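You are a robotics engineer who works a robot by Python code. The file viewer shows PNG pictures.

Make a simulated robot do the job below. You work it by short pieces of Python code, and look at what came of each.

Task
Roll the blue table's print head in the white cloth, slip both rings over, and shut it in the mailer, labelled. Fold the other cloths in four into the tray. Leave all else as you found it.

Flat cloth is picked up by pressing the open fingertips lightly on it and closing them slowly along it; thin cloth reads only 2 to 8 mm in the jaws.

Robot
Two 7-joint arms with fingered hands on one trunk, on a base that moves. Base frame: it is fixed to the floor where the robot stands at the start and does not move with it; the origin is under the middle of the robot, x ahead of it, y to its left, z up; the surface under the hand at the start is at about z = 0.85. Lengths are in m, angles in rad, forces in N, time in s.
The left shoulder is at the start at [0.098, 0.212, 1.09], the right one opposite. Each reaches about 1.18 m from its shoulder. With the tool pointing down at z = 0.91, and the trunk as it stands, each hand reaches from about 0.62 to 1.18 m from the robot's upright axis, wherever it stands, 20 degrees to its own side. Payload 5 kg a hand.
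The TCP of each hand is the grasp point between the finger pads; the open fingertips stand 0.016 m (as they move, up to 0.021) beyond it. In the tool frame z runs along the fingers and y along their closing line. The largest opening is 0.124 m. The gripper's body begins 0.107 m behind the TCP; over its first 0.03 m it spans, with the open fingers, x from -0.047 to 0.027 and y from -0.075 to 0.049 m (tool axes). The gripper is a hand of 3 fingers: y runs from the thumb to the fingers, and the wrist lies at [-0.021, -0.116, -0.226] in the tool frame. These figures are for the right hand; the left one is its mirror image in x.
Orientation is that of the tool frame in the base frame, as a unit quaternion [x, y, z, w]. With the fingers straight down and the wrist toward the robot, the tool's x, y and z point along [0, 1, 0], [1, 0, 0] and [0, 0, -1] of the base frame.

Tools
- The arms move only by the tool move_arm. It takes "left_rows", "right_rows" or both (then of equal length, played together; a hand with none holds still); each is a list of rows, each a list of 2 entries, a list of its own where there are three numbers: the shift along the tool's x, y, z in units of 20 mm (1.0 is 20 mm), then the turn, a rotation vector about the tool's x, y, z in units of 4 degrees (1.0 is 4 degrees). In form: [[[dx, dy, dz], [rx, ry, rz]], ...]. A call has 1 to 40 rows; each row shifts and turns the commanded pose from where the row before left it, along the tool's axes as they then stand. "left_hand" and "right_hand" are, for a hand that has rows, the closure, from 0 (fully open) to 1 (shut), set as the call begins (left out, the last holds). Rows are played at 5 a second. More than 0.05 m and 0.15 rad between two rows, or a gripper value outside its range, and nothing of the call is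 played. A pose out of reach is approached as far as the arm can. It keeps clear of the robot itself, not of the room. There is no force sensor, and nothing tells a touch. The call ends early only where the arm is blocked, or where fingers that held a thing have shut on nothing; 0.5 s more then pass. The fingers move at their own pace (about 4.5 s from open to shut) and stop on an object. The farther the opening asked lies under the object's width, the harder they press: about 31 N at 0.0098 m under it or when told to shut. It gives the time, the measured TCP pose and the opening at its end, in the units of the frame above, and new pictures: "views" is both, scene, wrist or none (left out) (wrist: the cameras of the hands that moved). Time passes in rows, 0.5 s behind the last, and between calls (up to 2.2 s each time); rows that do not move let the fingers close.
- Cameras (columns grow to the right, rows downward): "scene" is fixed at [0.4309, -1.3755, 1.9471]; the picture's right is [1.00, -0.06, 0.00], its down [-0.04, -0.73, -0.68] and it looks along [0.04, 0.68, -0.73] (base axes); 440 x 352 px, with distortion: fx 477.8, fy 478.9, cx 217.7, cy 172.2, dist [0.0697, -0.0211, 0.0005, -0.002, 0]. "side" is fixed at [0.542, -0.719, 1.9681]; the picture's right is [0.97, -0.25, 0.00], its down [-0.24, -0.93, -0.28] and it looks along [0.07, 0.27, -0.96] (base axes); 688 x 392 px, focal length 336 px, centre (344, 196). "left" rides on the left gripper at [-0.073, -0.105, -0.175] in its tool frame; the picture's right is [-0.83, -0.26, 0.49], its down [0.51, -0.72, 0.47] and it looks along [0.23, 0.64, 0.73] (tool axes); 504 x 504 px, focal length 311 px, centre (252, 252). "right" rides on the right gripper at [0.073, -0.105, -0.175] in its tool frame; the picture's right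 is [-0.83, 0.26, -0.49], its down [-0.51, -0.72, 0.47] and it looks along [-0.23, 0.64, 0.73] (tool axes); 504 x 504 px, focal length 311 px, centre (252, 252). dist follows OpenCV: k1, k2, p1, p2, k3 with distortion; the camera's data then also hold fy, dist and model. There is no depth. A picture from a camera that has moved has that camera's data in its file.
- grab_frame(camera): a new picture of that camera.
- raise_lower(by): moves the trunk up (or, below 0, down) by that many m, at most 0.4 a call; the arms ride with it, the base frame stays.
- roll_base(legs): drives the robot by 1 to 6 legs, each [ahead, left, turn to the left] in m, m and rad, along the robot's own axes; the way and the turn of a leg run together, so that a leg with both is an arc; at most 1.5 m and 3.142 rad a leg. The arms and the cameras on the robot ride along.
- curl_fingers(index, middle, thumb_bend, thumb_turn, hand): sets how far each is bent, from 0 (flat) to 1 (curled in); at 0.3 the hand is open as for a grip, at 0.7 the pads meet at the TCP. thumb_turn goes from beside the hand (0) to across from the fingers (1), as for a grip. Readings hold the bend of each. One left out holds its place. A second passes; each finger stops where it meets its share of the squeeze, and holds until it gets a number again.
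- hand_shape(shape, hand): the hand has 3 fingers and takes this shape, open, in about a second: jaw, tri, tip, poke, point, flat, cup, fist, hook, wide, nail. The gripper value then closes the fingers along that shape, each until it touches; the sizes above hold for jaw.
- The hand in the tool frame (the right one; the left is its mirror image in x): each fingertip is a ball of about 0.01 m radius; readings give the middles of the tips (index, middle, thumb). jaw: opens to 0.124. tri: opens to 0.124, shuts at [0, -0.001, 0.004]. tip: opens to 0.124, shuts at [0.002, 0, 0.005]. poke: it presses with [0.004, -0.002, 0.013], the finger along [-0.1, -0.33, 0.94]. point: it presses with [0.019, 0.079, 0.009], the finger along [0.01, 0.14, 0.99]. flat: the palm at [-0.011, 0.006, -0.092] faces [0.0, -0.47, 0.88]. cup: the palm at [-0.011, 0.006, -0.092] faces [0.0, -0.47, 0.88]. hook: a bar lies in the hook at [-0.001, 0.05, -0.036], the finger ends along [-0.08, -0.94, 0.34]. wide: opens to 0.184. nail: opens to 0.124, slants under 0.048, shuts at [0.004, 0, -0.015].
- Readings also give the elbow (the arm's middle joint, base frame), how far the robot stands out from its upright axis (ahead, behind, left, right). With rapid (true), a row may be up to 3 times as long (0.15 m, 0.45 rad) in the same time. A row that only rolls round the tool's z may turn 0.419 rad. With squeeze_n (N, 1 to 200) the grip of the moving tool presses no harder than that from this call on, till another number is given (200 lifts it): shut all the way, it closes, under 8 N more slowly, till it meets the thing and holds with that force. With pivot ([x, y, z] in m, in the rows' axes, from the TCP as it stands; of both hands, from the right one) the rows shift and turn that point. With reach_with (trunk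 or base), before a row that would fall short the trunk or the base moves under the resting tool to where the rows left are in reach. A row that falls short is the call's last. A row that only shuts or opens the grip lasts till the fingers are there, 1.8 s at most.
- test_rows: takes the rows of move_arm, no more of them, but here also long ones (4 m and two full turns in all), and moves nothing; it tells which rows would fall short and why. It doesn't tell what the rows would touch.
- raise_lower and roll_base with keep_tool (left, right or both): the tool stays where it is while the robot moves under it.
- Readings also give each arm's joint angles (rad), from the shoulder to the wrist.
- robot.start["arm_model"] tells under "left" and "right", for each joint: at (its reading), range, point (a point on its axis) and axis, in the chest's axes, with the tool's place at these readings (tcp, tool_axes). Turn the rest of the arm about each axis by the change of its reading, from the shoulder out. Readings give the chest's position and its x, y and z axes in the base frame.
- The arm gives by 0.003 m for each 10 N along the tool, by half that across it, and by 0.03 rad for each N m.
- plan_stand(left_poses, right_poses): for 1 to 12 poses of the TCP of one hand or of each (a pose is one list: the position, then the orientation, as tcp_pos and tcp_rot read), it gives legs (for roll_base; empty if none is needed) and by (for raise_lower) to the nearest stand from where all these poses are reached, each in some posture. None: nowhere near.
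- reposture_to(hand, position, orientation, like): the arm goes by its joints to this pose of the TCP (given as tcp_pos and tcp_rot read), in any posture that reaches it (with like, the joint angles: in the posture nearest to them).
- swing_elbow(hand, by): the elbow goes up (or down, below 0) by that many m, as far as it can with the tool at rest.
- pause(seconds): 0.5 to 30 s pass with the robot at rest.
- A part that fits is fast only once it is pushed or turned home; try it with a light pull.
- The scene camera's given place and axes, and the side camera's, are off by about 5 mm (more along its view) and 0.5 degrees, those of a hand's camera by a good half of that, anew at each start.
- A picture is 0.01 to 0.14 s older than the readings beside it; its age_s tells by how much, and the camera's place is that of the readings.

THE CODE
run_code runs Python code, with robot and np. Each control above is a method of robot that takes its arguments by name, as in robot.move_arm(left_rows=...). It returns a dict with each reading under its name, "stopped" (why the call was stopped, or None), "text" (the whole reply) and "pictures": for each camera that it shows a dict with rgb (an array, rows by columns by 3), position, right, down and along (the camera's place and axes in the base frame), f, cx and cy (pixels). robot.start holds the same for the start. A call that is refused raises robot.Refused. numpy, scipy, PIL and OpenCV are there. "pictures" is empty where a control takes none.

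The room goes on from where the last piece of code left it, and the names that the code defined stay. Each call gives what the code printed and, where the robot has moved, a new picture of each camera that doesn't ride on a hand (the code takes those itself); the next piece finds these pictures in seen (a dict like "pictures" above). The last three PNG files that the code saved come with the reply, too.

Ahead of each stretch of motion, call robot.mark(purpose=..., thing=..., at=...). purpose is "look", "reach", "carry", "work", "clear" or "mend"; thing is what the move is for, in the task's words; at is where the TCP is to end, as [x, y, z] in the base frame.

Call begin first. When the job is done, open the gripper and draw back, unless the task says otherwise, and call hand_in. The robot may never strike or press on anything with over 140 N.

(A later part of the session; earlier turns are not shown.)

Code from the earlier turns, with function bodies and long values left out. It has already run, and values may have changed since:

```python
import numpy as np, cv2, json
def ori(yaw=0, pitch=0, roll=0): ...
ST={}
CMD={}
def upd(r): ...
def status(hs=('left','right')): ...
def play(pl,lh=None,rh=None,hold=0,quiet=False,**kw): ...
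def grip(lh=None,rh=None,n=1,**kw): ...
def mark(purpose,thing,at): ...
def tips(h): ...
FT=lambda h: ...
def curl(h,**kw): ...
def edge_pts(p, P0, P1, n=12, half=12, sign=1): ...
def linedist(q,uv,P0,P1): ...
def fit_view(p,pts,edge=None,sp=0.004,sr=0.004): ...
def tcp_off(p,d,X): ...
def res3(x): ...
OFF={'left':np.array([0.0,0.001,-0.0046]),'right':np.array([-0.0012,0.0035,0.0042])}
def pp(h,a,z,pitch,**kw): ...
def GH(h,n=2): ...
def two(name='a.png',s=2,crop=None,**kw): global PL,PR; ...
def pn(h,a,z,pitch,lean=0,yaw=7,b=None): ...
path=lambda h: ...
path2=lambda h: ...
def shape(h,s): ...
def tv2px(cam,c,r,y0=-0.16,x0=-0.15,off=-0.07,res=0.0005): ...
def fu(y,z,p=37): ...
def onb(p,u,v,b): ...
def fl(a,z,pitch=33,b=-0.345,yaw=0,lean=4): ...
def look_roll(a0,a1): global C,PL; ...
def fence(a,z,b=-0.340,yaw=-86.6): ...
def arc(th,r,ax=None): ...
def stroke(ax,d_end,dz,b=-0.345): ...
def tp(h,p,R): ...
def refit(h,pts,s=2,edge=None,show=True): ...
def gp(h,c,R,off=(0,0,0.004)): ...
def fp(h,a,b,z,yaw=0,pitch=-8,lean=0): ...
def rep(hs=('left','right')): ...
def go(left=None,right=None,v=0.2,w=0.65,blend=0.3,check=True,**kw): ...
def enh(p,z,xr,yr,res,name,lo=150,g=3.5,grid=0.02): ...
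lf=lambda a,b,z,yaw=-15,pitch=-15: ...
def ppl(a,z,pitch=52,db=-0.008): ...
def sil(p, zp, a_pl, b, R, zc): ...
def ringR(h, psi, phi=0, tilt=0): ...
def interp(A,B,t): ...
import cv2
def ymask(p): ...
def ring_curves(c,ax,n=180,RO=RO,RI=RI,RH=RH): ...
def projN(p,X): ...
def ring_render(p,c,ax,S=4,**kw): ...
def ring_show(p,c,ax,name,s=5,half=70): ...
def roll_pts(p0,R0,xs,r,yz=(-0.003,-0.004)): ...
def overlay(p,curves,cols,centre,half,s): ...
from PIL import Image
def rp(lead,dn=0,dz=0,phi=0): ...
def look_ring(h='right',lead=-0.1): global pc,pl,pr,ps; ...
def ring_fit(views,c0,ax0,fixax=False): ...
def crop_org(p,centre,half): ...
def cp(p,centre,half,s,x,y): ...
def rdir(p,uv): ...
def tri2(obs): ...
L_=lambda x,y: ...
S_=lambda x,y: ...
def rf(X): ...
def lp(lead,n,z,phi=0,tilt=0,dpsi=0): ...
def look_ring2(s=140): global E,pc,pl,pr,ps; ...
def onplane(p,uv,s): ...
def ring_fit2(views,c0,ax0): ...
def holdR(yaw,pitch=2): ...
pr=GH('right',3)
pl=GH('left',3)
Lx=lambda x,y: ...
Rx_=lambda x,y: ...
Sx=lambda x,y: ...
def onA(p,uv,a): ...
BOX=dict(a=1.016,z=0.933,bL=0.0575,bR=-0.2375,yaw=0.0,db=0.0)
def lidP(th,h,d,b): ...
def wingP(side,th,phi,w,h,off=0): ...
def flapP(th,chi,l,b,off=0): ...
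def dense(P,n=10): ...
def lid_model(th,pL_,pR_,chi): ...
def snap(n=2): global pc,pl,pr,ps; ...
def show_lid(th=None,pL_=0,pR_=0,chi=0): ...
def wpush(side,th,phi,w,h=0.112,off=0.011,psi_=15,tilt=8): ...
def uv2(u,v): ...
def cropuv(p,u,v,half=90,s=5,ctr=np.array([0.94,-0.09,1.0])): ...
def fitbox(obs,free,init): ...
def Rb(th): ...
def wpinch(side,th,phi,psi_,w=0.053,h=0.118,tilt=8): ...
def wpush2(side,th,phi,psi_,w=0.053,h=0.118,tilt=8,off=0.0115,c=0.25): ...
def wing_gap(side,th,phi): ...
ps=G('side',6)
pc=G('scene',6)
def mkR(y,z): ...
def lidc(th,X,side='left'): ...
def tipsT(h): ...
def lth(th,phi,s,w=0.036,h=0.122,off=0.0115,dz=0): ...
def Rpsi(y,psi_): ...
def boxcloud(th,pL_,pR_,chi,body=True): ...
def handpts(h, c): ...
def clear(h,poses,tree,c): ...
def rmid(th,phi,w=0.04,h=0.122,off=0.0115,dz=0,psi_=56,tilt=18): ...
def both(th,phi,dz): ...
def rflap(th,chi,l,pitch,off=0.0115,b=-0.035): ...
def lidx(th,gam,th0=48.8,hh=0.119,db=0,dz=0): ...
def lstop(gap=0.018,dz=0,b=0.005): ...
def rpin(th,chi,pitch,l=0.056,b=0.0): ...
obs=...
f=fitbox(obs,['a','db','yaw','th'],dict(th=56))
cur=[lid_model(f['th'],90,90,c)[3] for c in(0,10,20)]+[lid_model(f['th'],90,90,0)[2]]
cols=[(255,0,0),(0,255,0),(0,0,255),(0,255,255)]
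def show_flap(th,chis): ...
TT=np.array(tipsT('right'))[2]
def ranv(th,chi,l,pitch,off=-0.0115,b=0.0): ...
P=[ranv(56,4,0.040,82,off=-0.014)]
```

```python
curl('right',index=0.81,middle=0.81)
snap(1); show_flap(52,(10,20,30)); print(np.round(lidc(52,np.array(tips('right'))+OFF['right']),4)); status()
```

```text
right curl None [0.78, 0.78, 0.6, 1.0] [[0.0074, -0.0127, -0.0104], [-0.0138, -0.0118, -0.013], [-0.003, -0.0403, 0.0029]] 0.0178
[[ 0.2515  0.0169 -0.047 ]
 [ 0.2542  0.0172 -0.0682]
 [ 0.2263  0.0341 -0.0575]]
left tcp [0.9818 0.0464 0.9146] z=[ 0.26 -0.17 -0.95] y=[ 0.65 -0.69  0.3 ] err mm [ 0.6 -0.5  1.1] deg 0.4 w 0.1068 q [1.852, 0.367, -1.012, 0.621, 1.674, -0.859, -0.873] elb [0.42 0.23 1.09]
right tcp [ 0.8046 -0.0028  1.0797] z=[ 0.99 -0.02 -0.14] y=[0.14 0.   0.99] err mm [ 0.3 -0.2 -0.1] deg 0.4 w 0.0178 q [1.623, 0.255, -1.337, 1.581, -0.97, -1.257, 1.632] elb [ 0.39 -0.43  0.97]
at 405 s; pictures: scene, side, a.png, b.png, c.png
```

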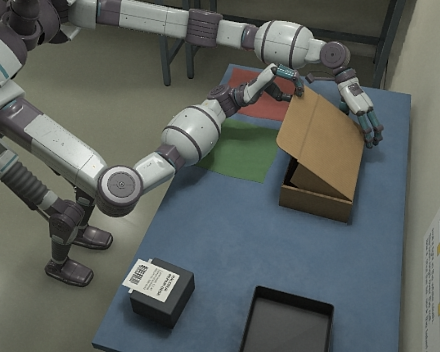

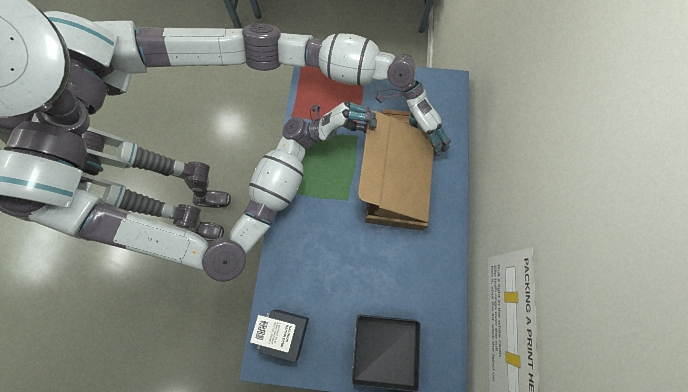

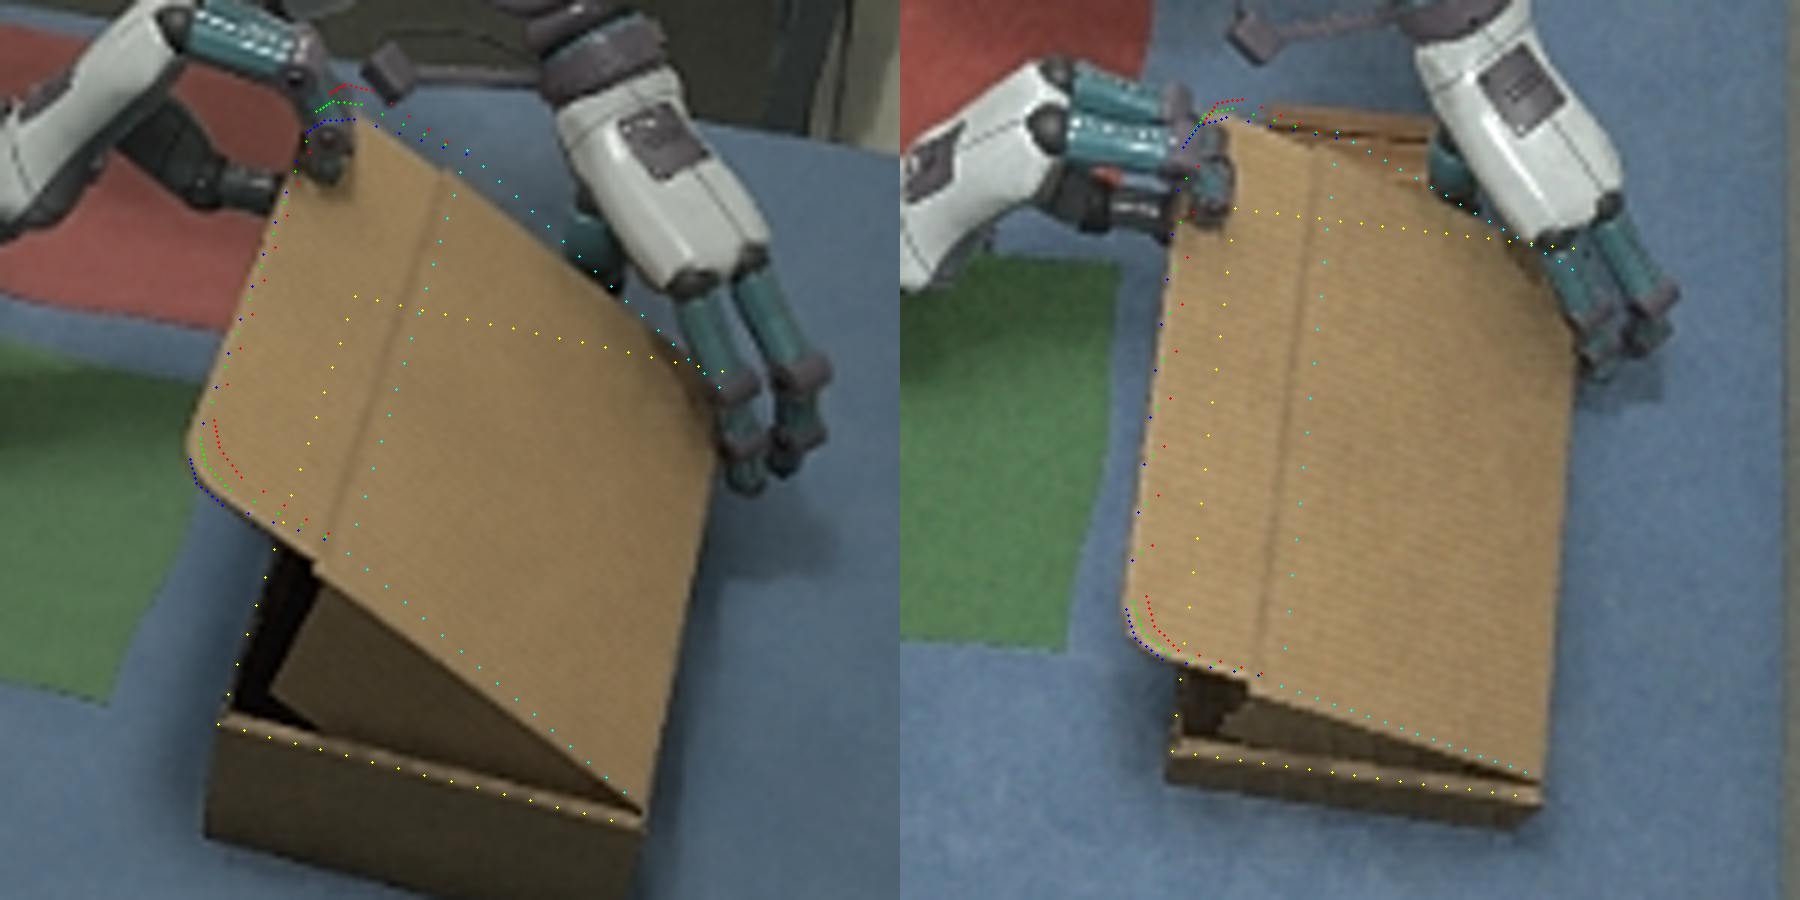

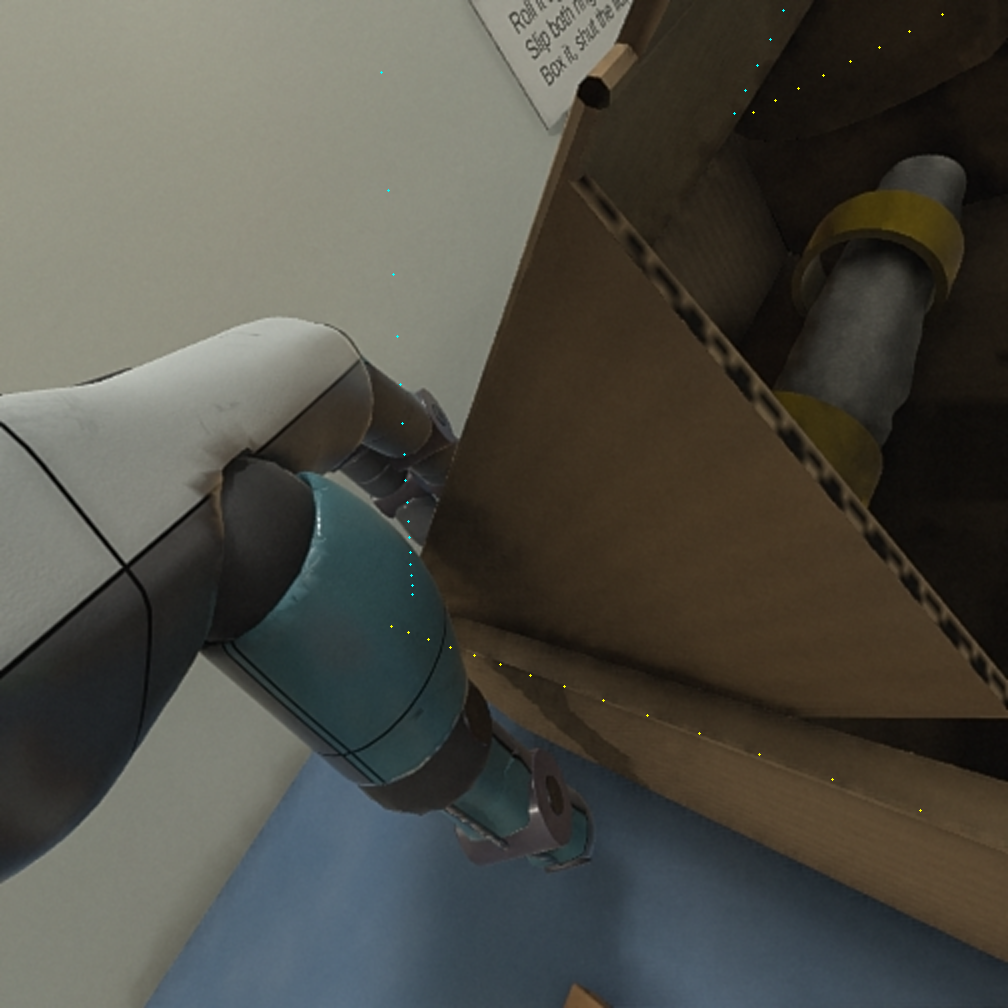

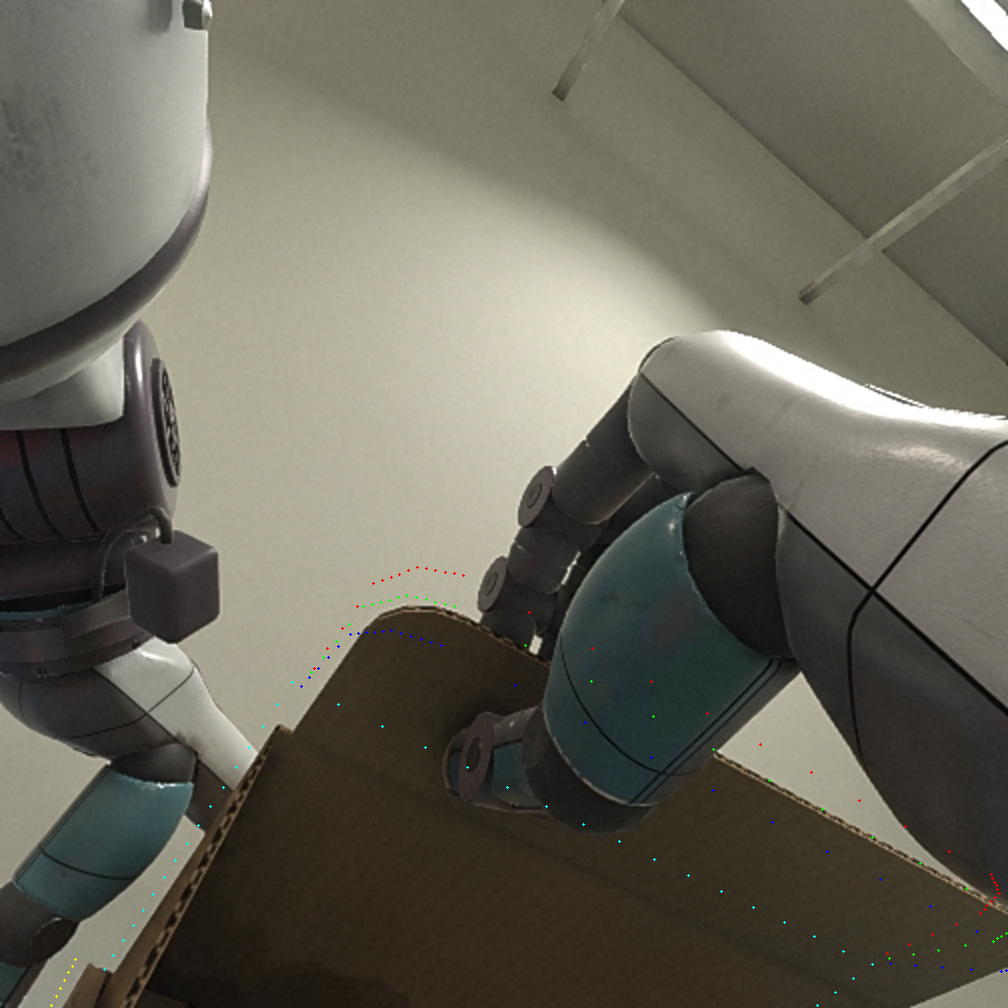

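```python
r=robot.pause(seconds=0.5); upd(r); print(ST['right_bend'],tipsT('right'))
snap(1); show_flap(56,(10,20,30)); print(np.round(lidc(56,np.array(tips('right'))+OFF['right']),4)); status()
```

```text
[0.78, 0.78, 0.56, 1.0] [[ 7.40000000e-03 -1.27000000e-02 -1.04000000e-02]
 [-1.38000000e-02 -1.18000000e-02 -1.30000000e-02]
 [ 4.87931681e-19 -3.97000000e-02  4.80000000e-03]]
[[ 0.2522 -0.0006 -0.0474]
 [ 0.2549 -0.0004 -0.0686]
 [ 0.2268  0.0171 -0.0549]]
left tcp [0.9818 0.0462 0.9148] z=[ 0.26 -0.17 -0.95] y=[ 0.65 -0.69  0.3 ] err mm [ 0.6 -0.7  1.3] deg 0.4 w 0.1068 q [1.852, 0.367, -1.012, 0.621, 1.674, -0.859, -0.873] elb [0.42 0.23 1.09]
right tcp [ 0.8045 -0.0032  1.0796] z=[ 0.99 -0.02 -0.15] y=[0.15 0.   0.99] err mm [ 0.1 -0.6 -0.2] deg 0.6 w 0.0176 q [1.623, 0.255, -1.337, 1.583, -0.967, -1.257, 1.628] elb [ 0.39 -0.43  0.97]
at 405 s; pictures: scene, side, a.png, b.png, c.png
```

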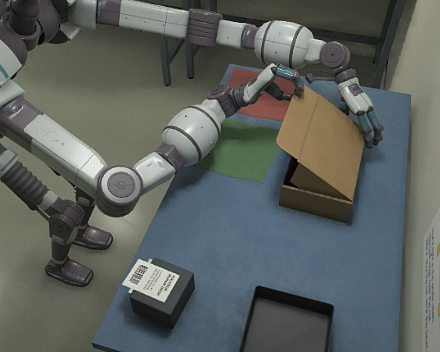

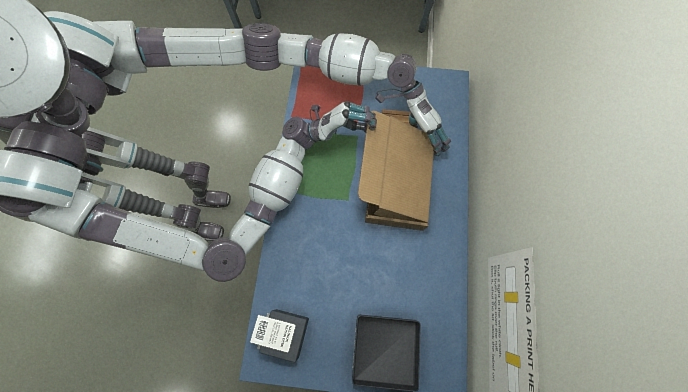

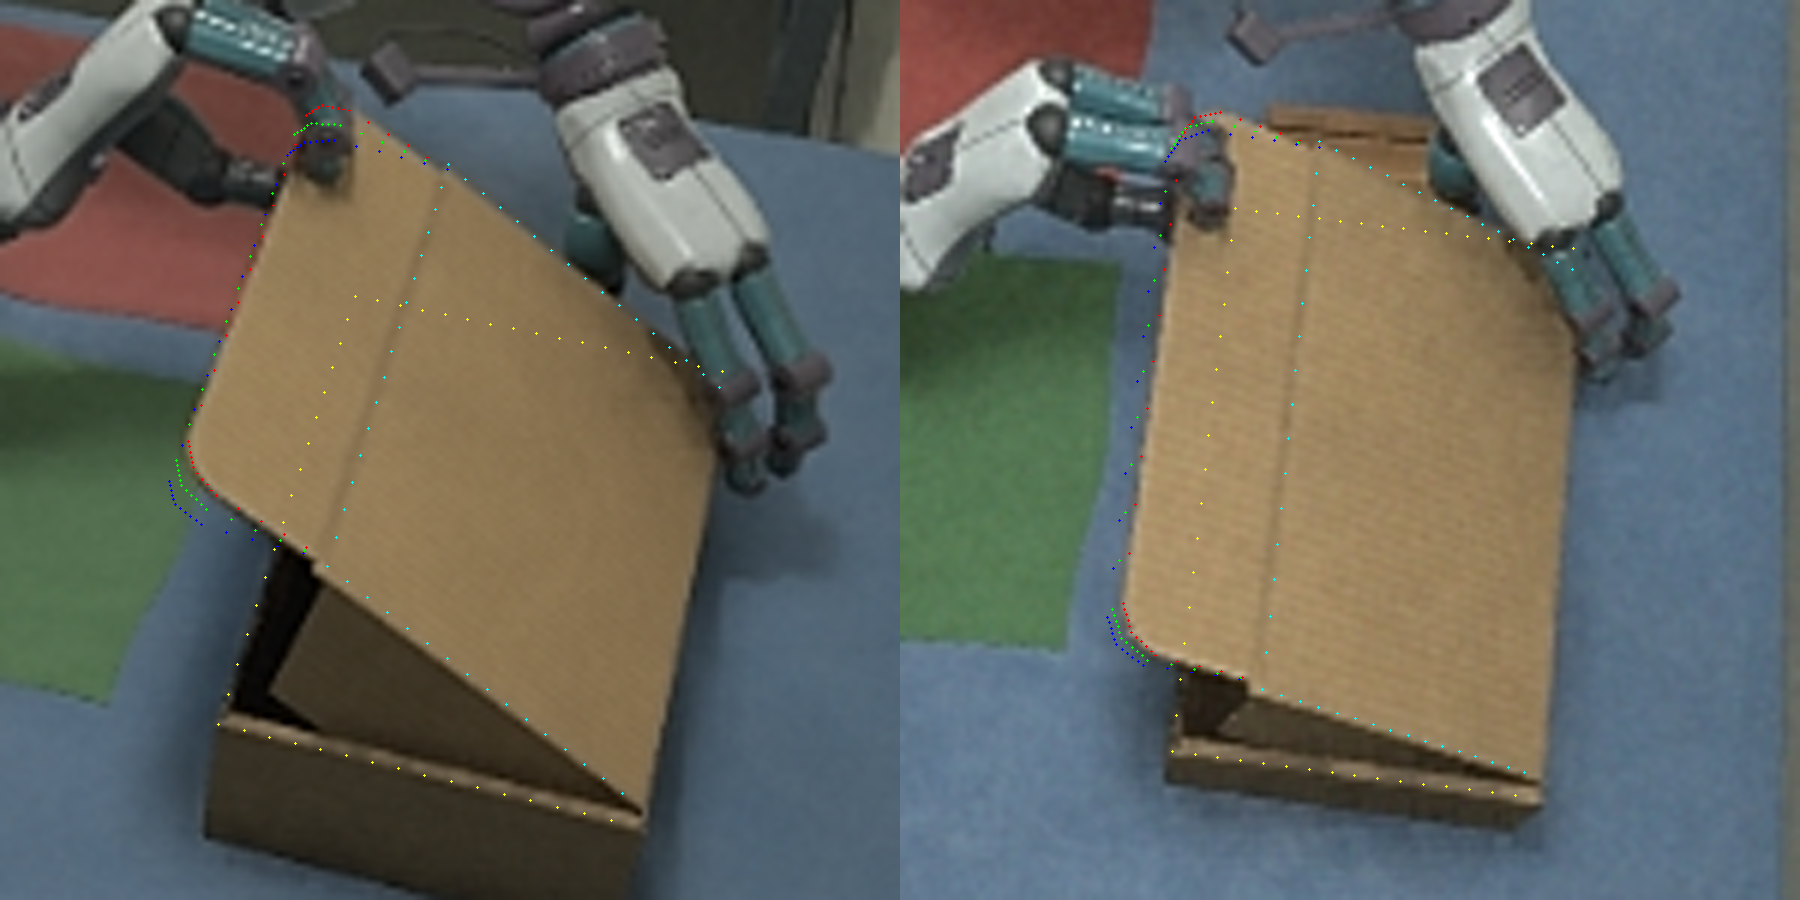

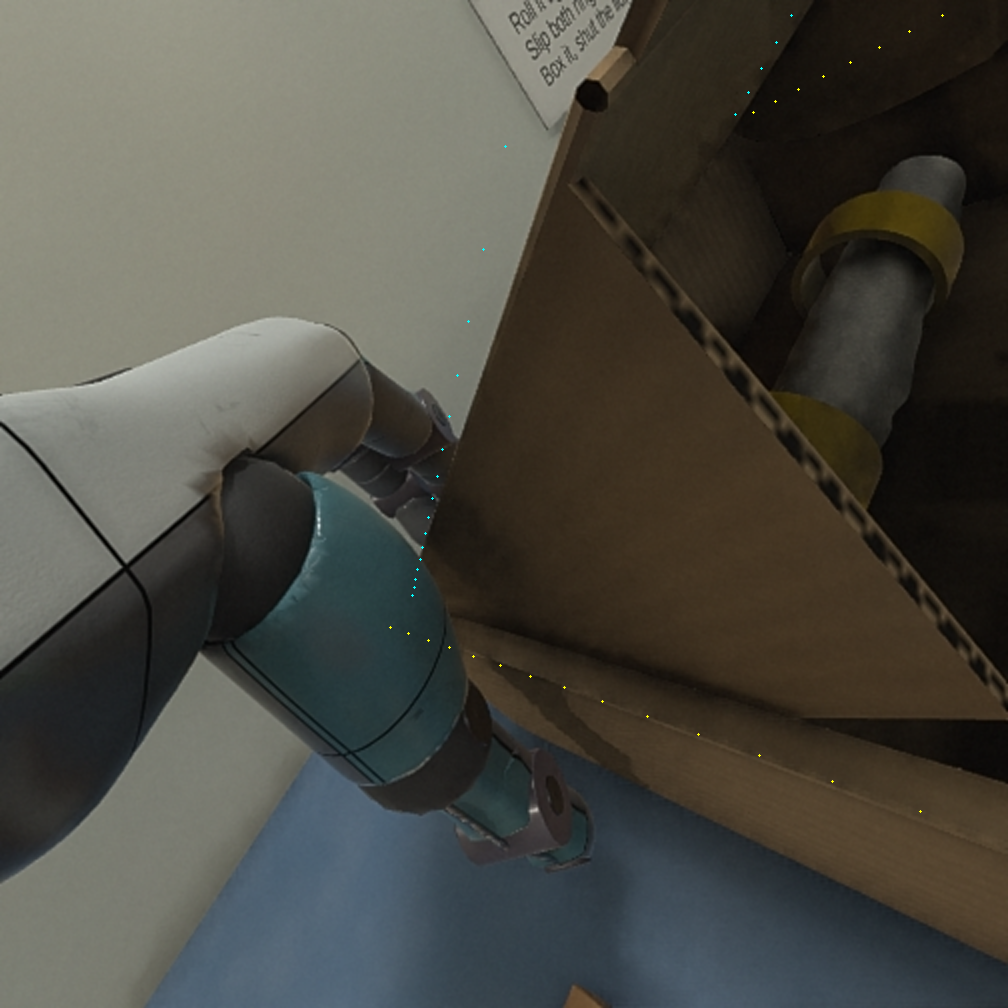

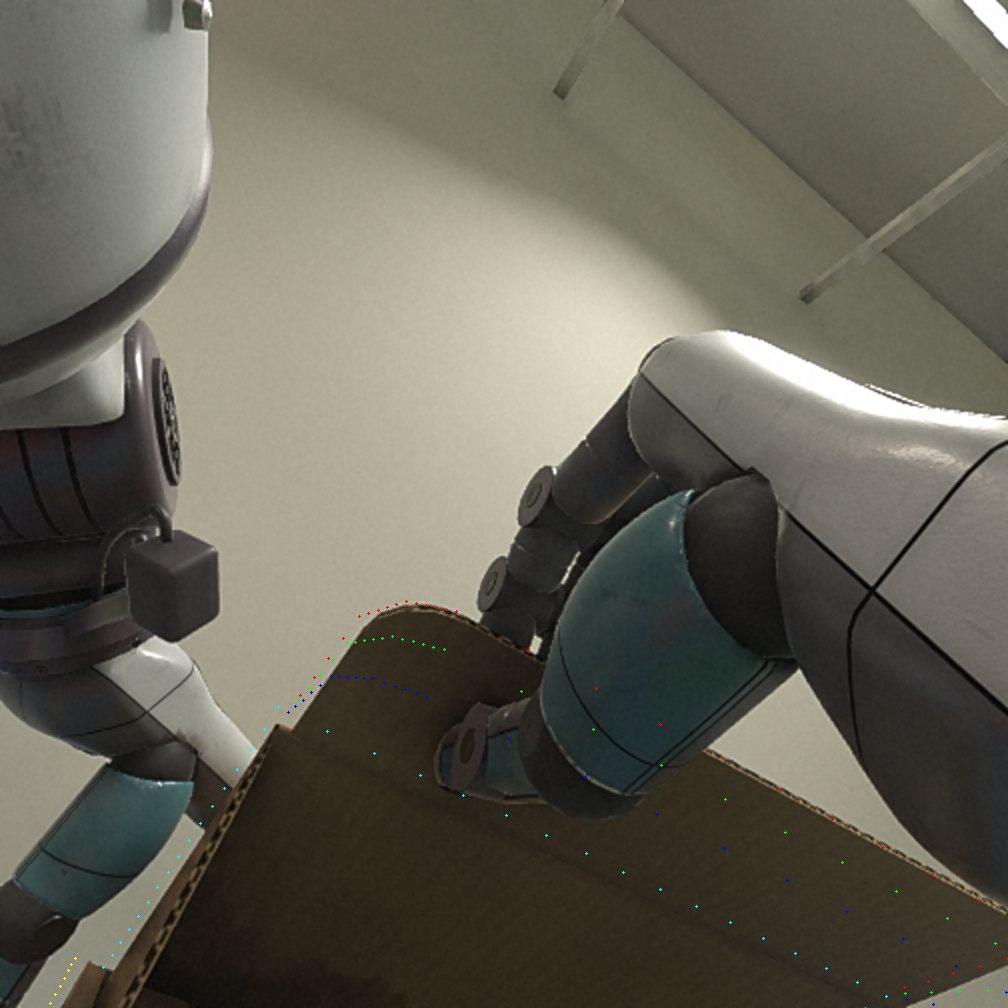

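```python
curl('right',index=0.87,middle=0.87)
snap(1); show_flap(53,(20,35,50)); print(np.round(lidc(53,np.array(tips('right'))+OFF['right']),4)); status()
```

```text
right curl None [0.78, 0.79, 0.56, 1.0] [[0.0077, -0.0109, -0.0102], [-0.0143, -0.0128, -0.0159], [0.001, -0.0414, 0.0053]] 0.0204
[[ 0.2526  0.0112 -0.0471]
 [ 0.2566  0.0155 -0.0692]
 [ 0.2243  0.0303 -0.0539]]
left tcp [0.9818 0.0462 0.9147] z=[ 0.26 -0.17 -0.95] y=[ 0.65 -0.69  0.3 ] err mm [ 0.6 -0.7  1.2] deg 0.4 w 0.1068 q [1.852, 0.367, -1.012, 0.621, 1.674, -0.859, -0.873] elb [0.42 0.23 1.09]
right tcp [ 0.8042 -0.0032  1.0795] z=[ 0.99 -0.02 -0.14] y=[0.14 0.   0.99] err mm [-0.1 -0.6 -0.3] deg 0.5 w 0.0204 q [1.623, 0.255, -1.339, 1.581, -0.974, -1.257, 1.634] elb [ 0.39 -0.43  0.97]
at 407 s; pictures: scene, side, a.png, b.png, c.png
```

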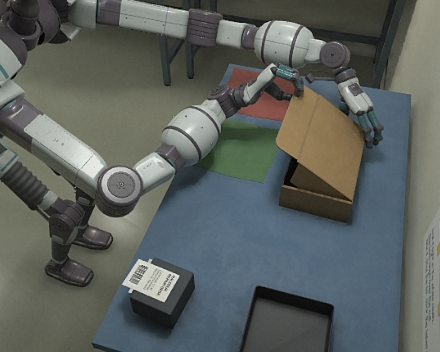

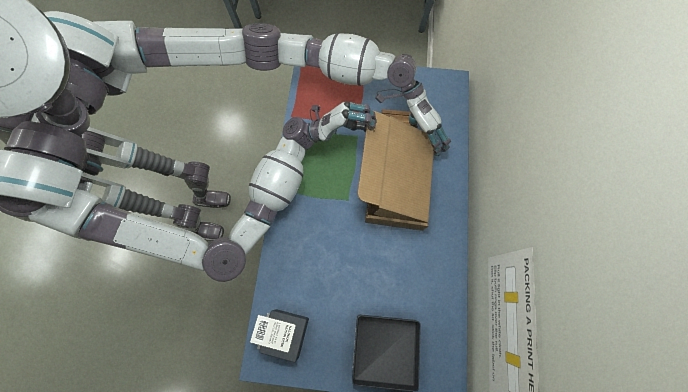

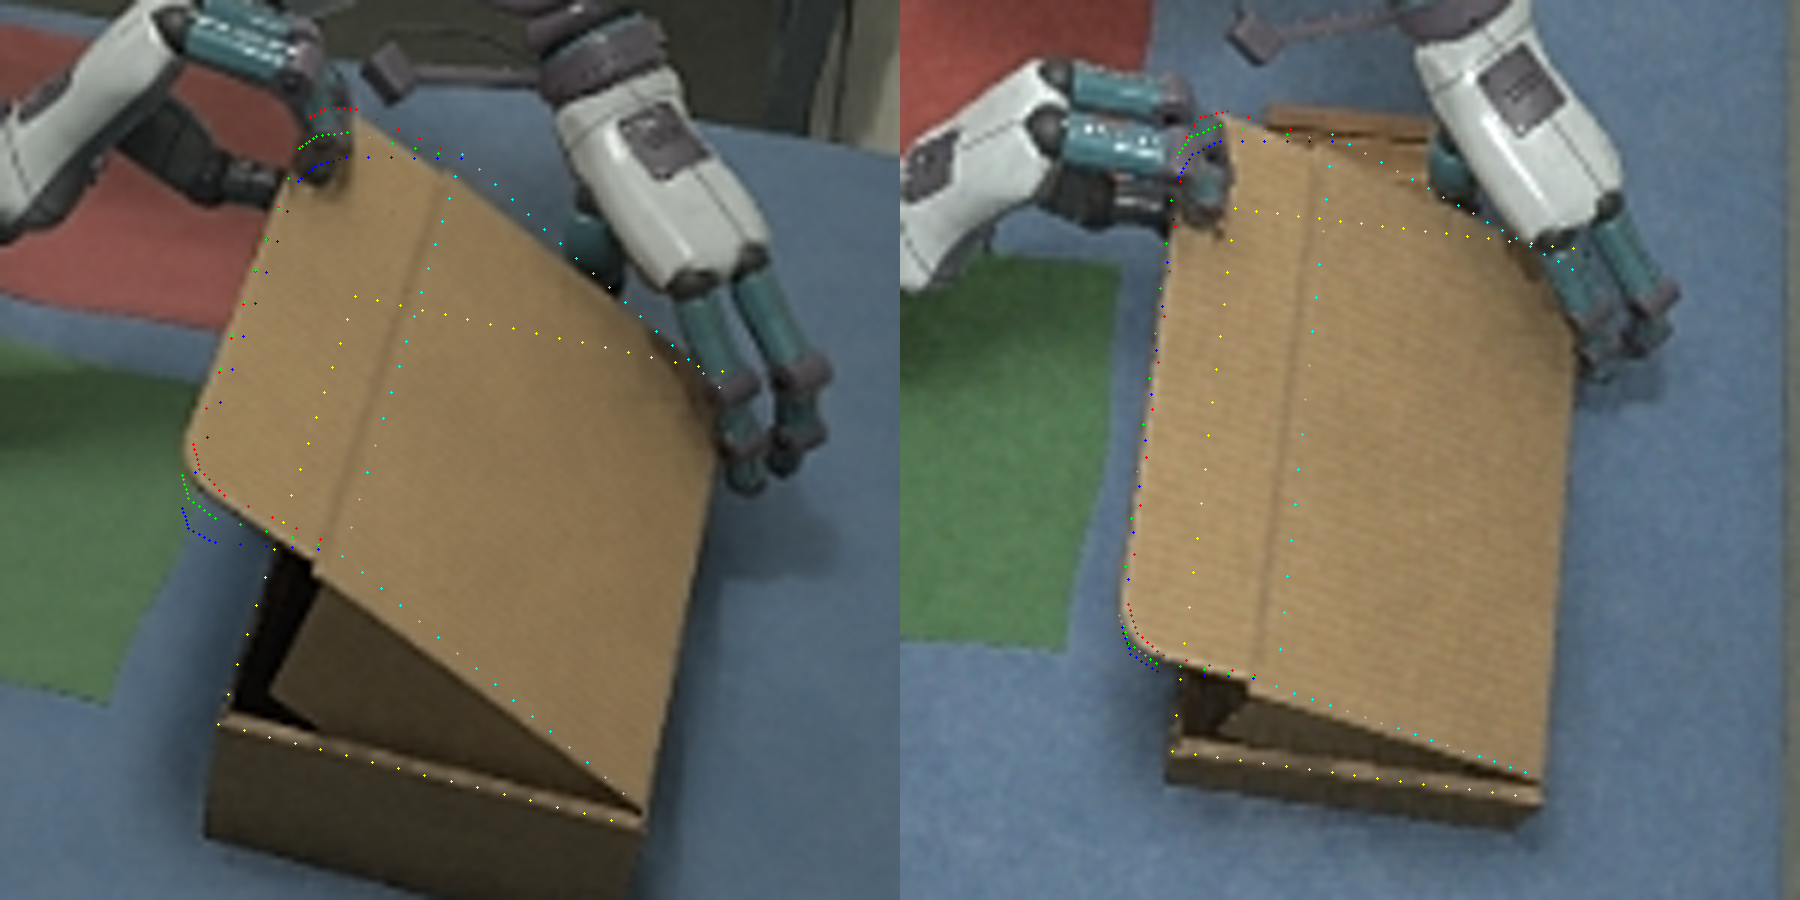

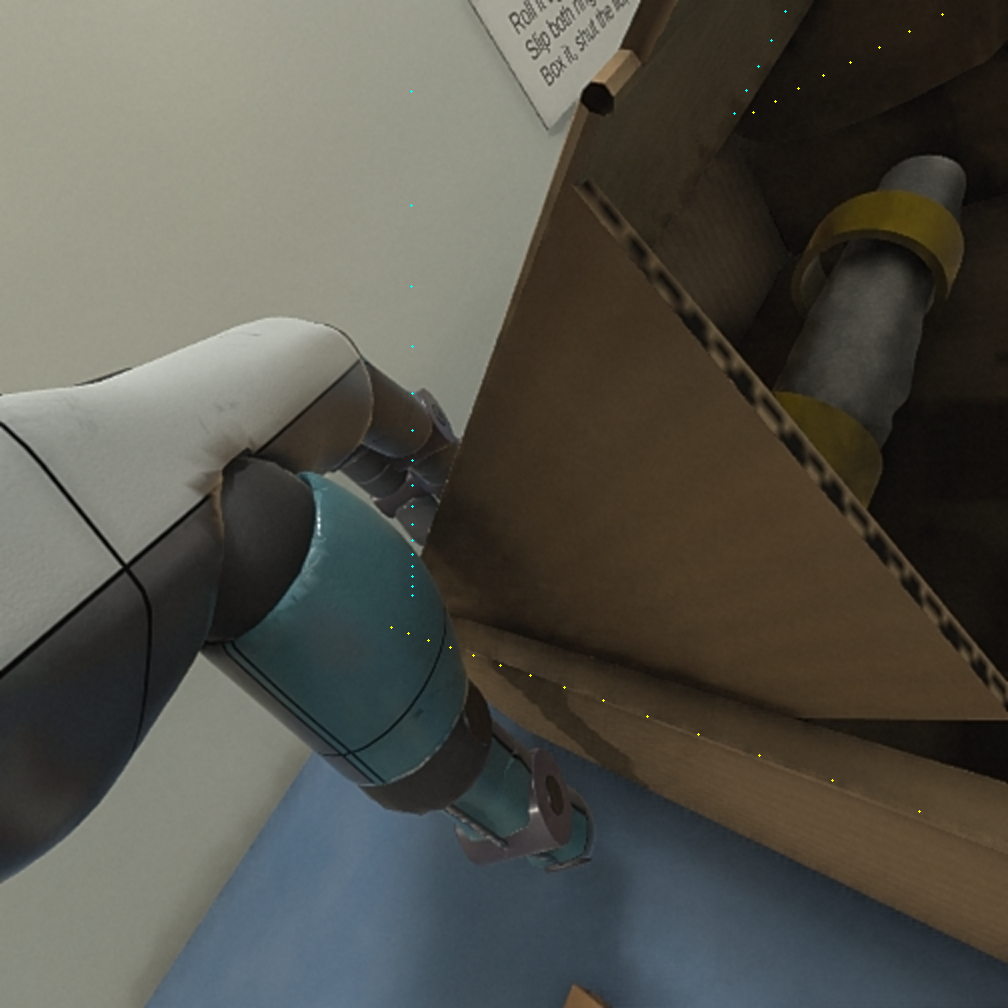

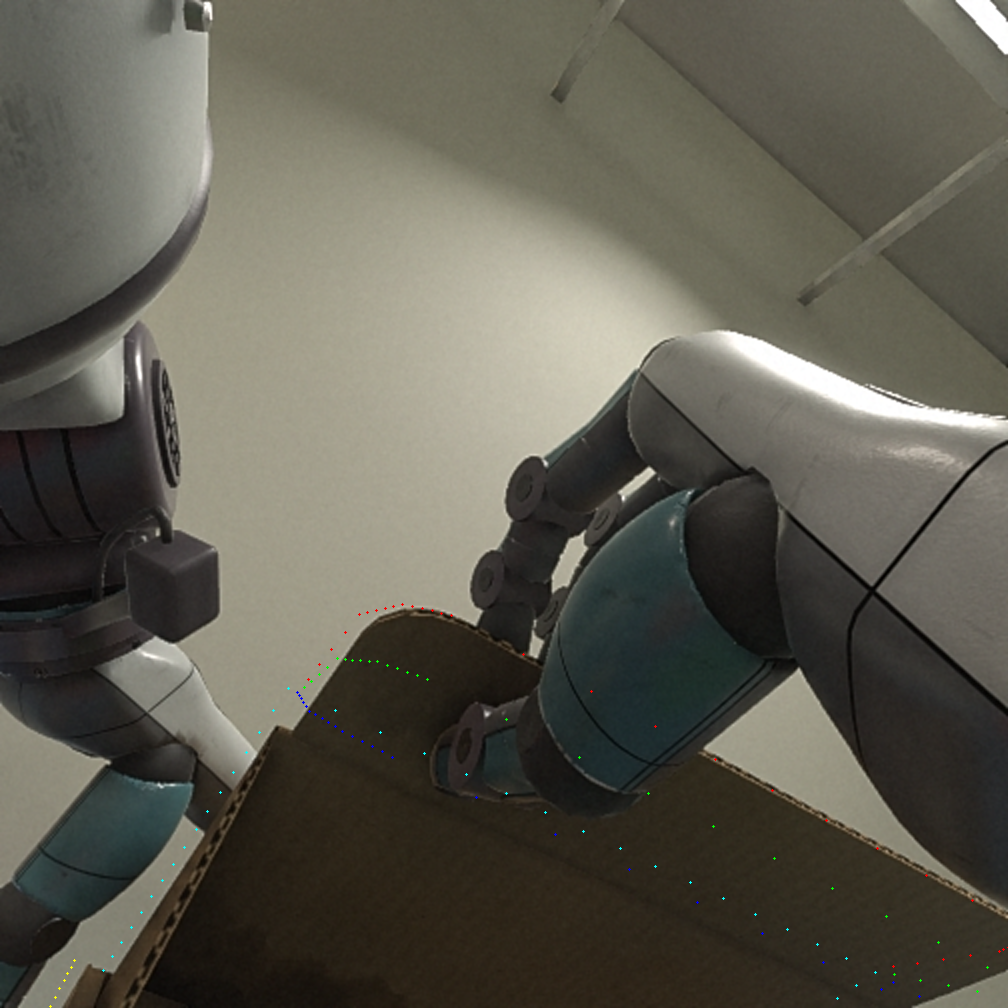

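```python
snap(6)
def g_(im,g=0.6): return (255*(im/255.0)**g).astype(np.uint8)
def zoom(p,box,s,g=1):
    x0,y0,x1,y1=box; return g_(cv2.resize(np.asarray(p['rgb'])[y0:y1,x0:x1].astype(np.uint8),None,fx=s,fy=s,interpolation=cv2.INTER_CUBIC),g)
Image.fromarray(zoom(pl,(240,0,400,140),7,0.6)).save('a.png')
Image.fromarray(zoom(pr,(100,200,400,504),4,0.5)).save('b.png')
Image.fromarray(np.hstack([zoom(pc,(265,60,325,120),15,0.8),zoom(pc,(265,130,325,190),15,0.8)])).save('c.png')
```

```text
at 407 s; pictures: a.png, b.png, c.png
```

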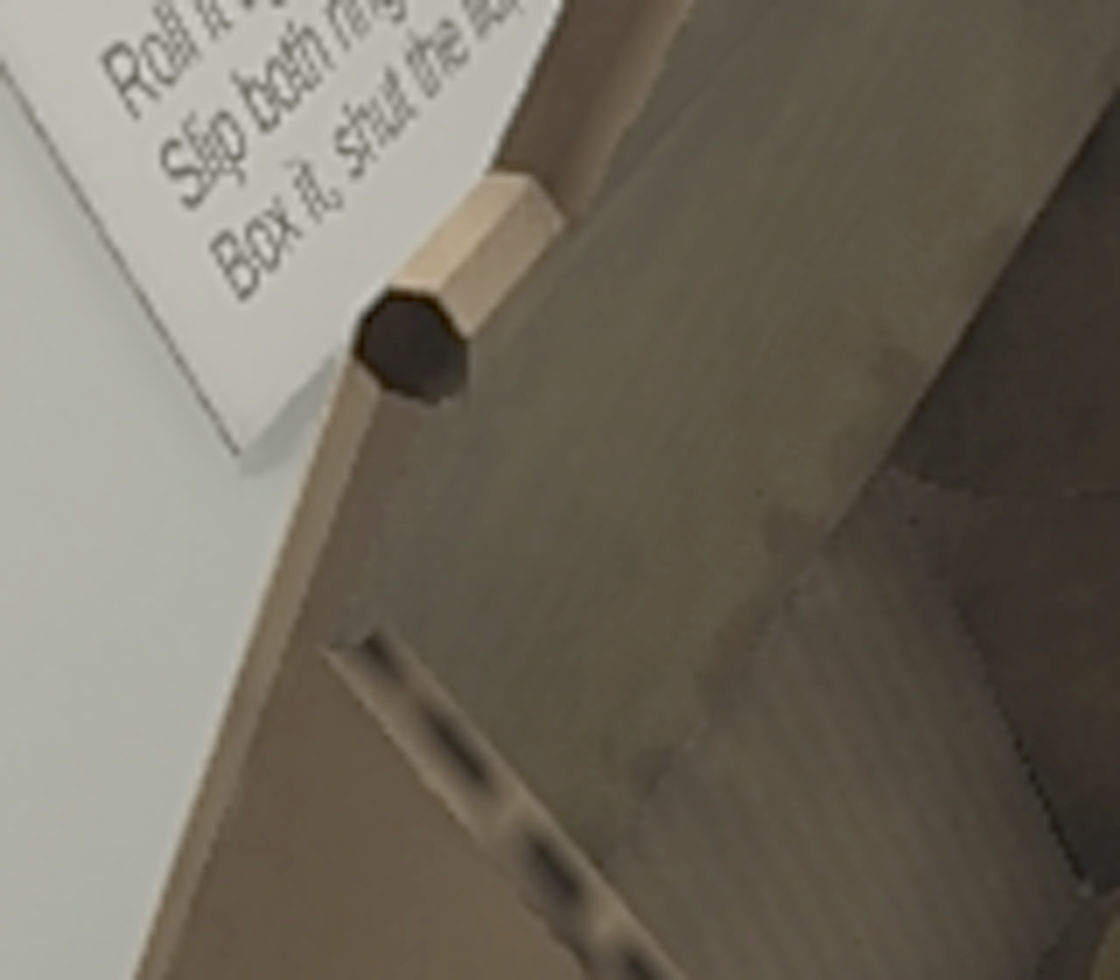

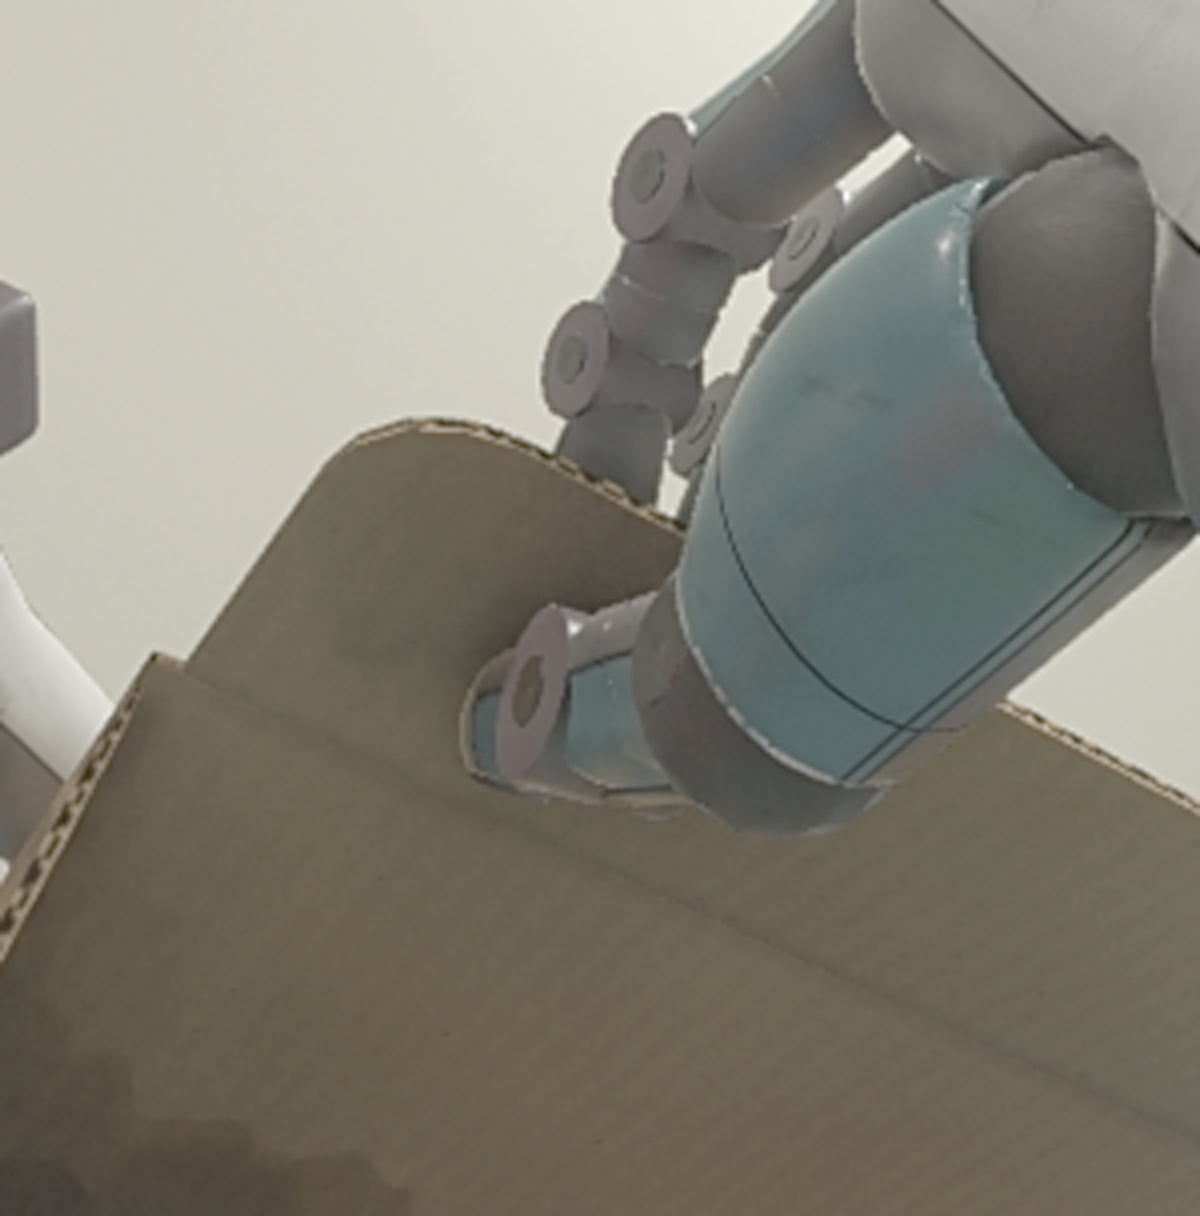

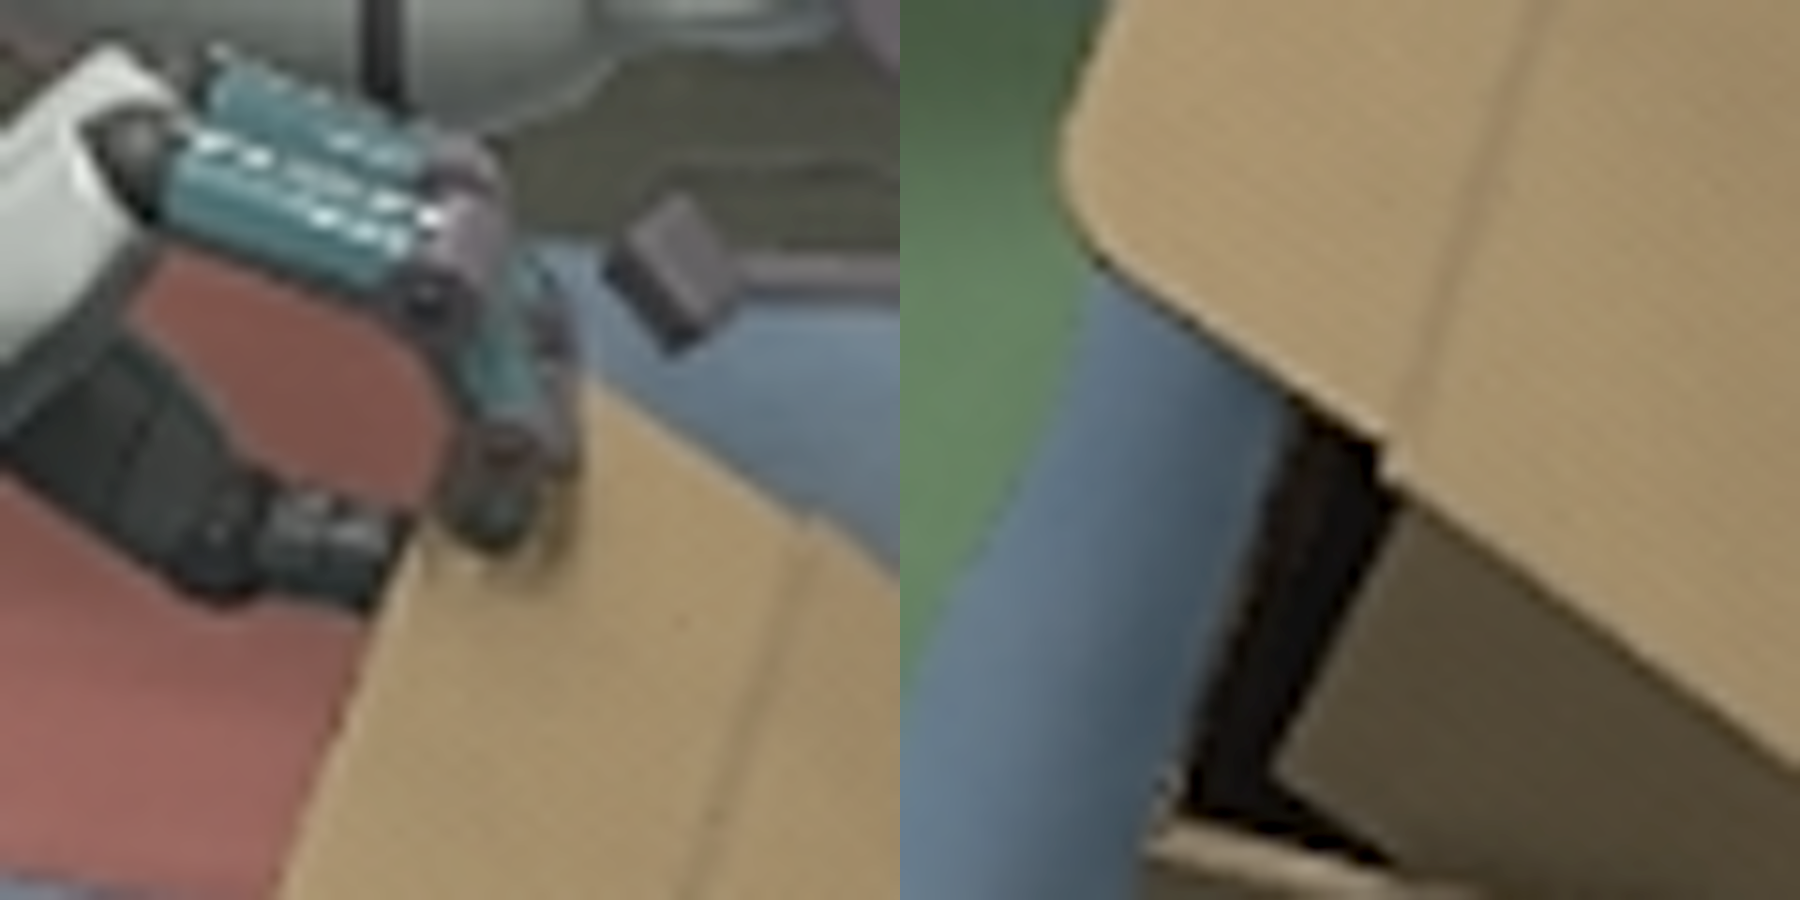

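```python
play({'right':[CMD['right']]},squeeze_n=32,quiet=True)
curl('right',thumb_bend=0.63)
snap(1); show_flap(53,(20,35,50)); print(np.round(lidc(53,np.array(tips('right'))+OFF['right']),4)); status()
```

```text
right curl None [0.78, 0.79, 0.7, 1.0] [[0.0083, -0.0094, -0.0122], [-0.0137, -0.0114, -0.0148], [0.0007, -0.0381, 0.0064]] 0.0194
[[ 0.2558  0.0105 -0.046 ]
 [ 0.2571  0.0133 -0.068 ]
 [ 0.2257  0.0266 -0.0537]]
left tcp [0.9815 0.0463 0.915 ] z=[ 0.26 -0.17 -0.95] y=[ 0.65 -0.69  0.31] err mm [ 0.3 -0.6  1.5] deg 0.4 w 0.1068 q [1.852, 0.367, -1.012, 0.621, 1.674, -0.859, -0.873] elb [0.42 0.23 1.09]
right tcp [ 0.8039 -0.0026  1.0802] z=[ 0.99 -0.02 -0.14] y=[0.14 0.   0.99] err mm [-0.4 -0.1  0.4] deg 0.4 w 0.0194 q [1.623, 0.257, -1.337, 1.585, -0.969, -1.257, 1.63] elb [ 0.39 -0.43  0.97]
at 409 s; pictures: scene, side, a.png, b.png, c.png
```

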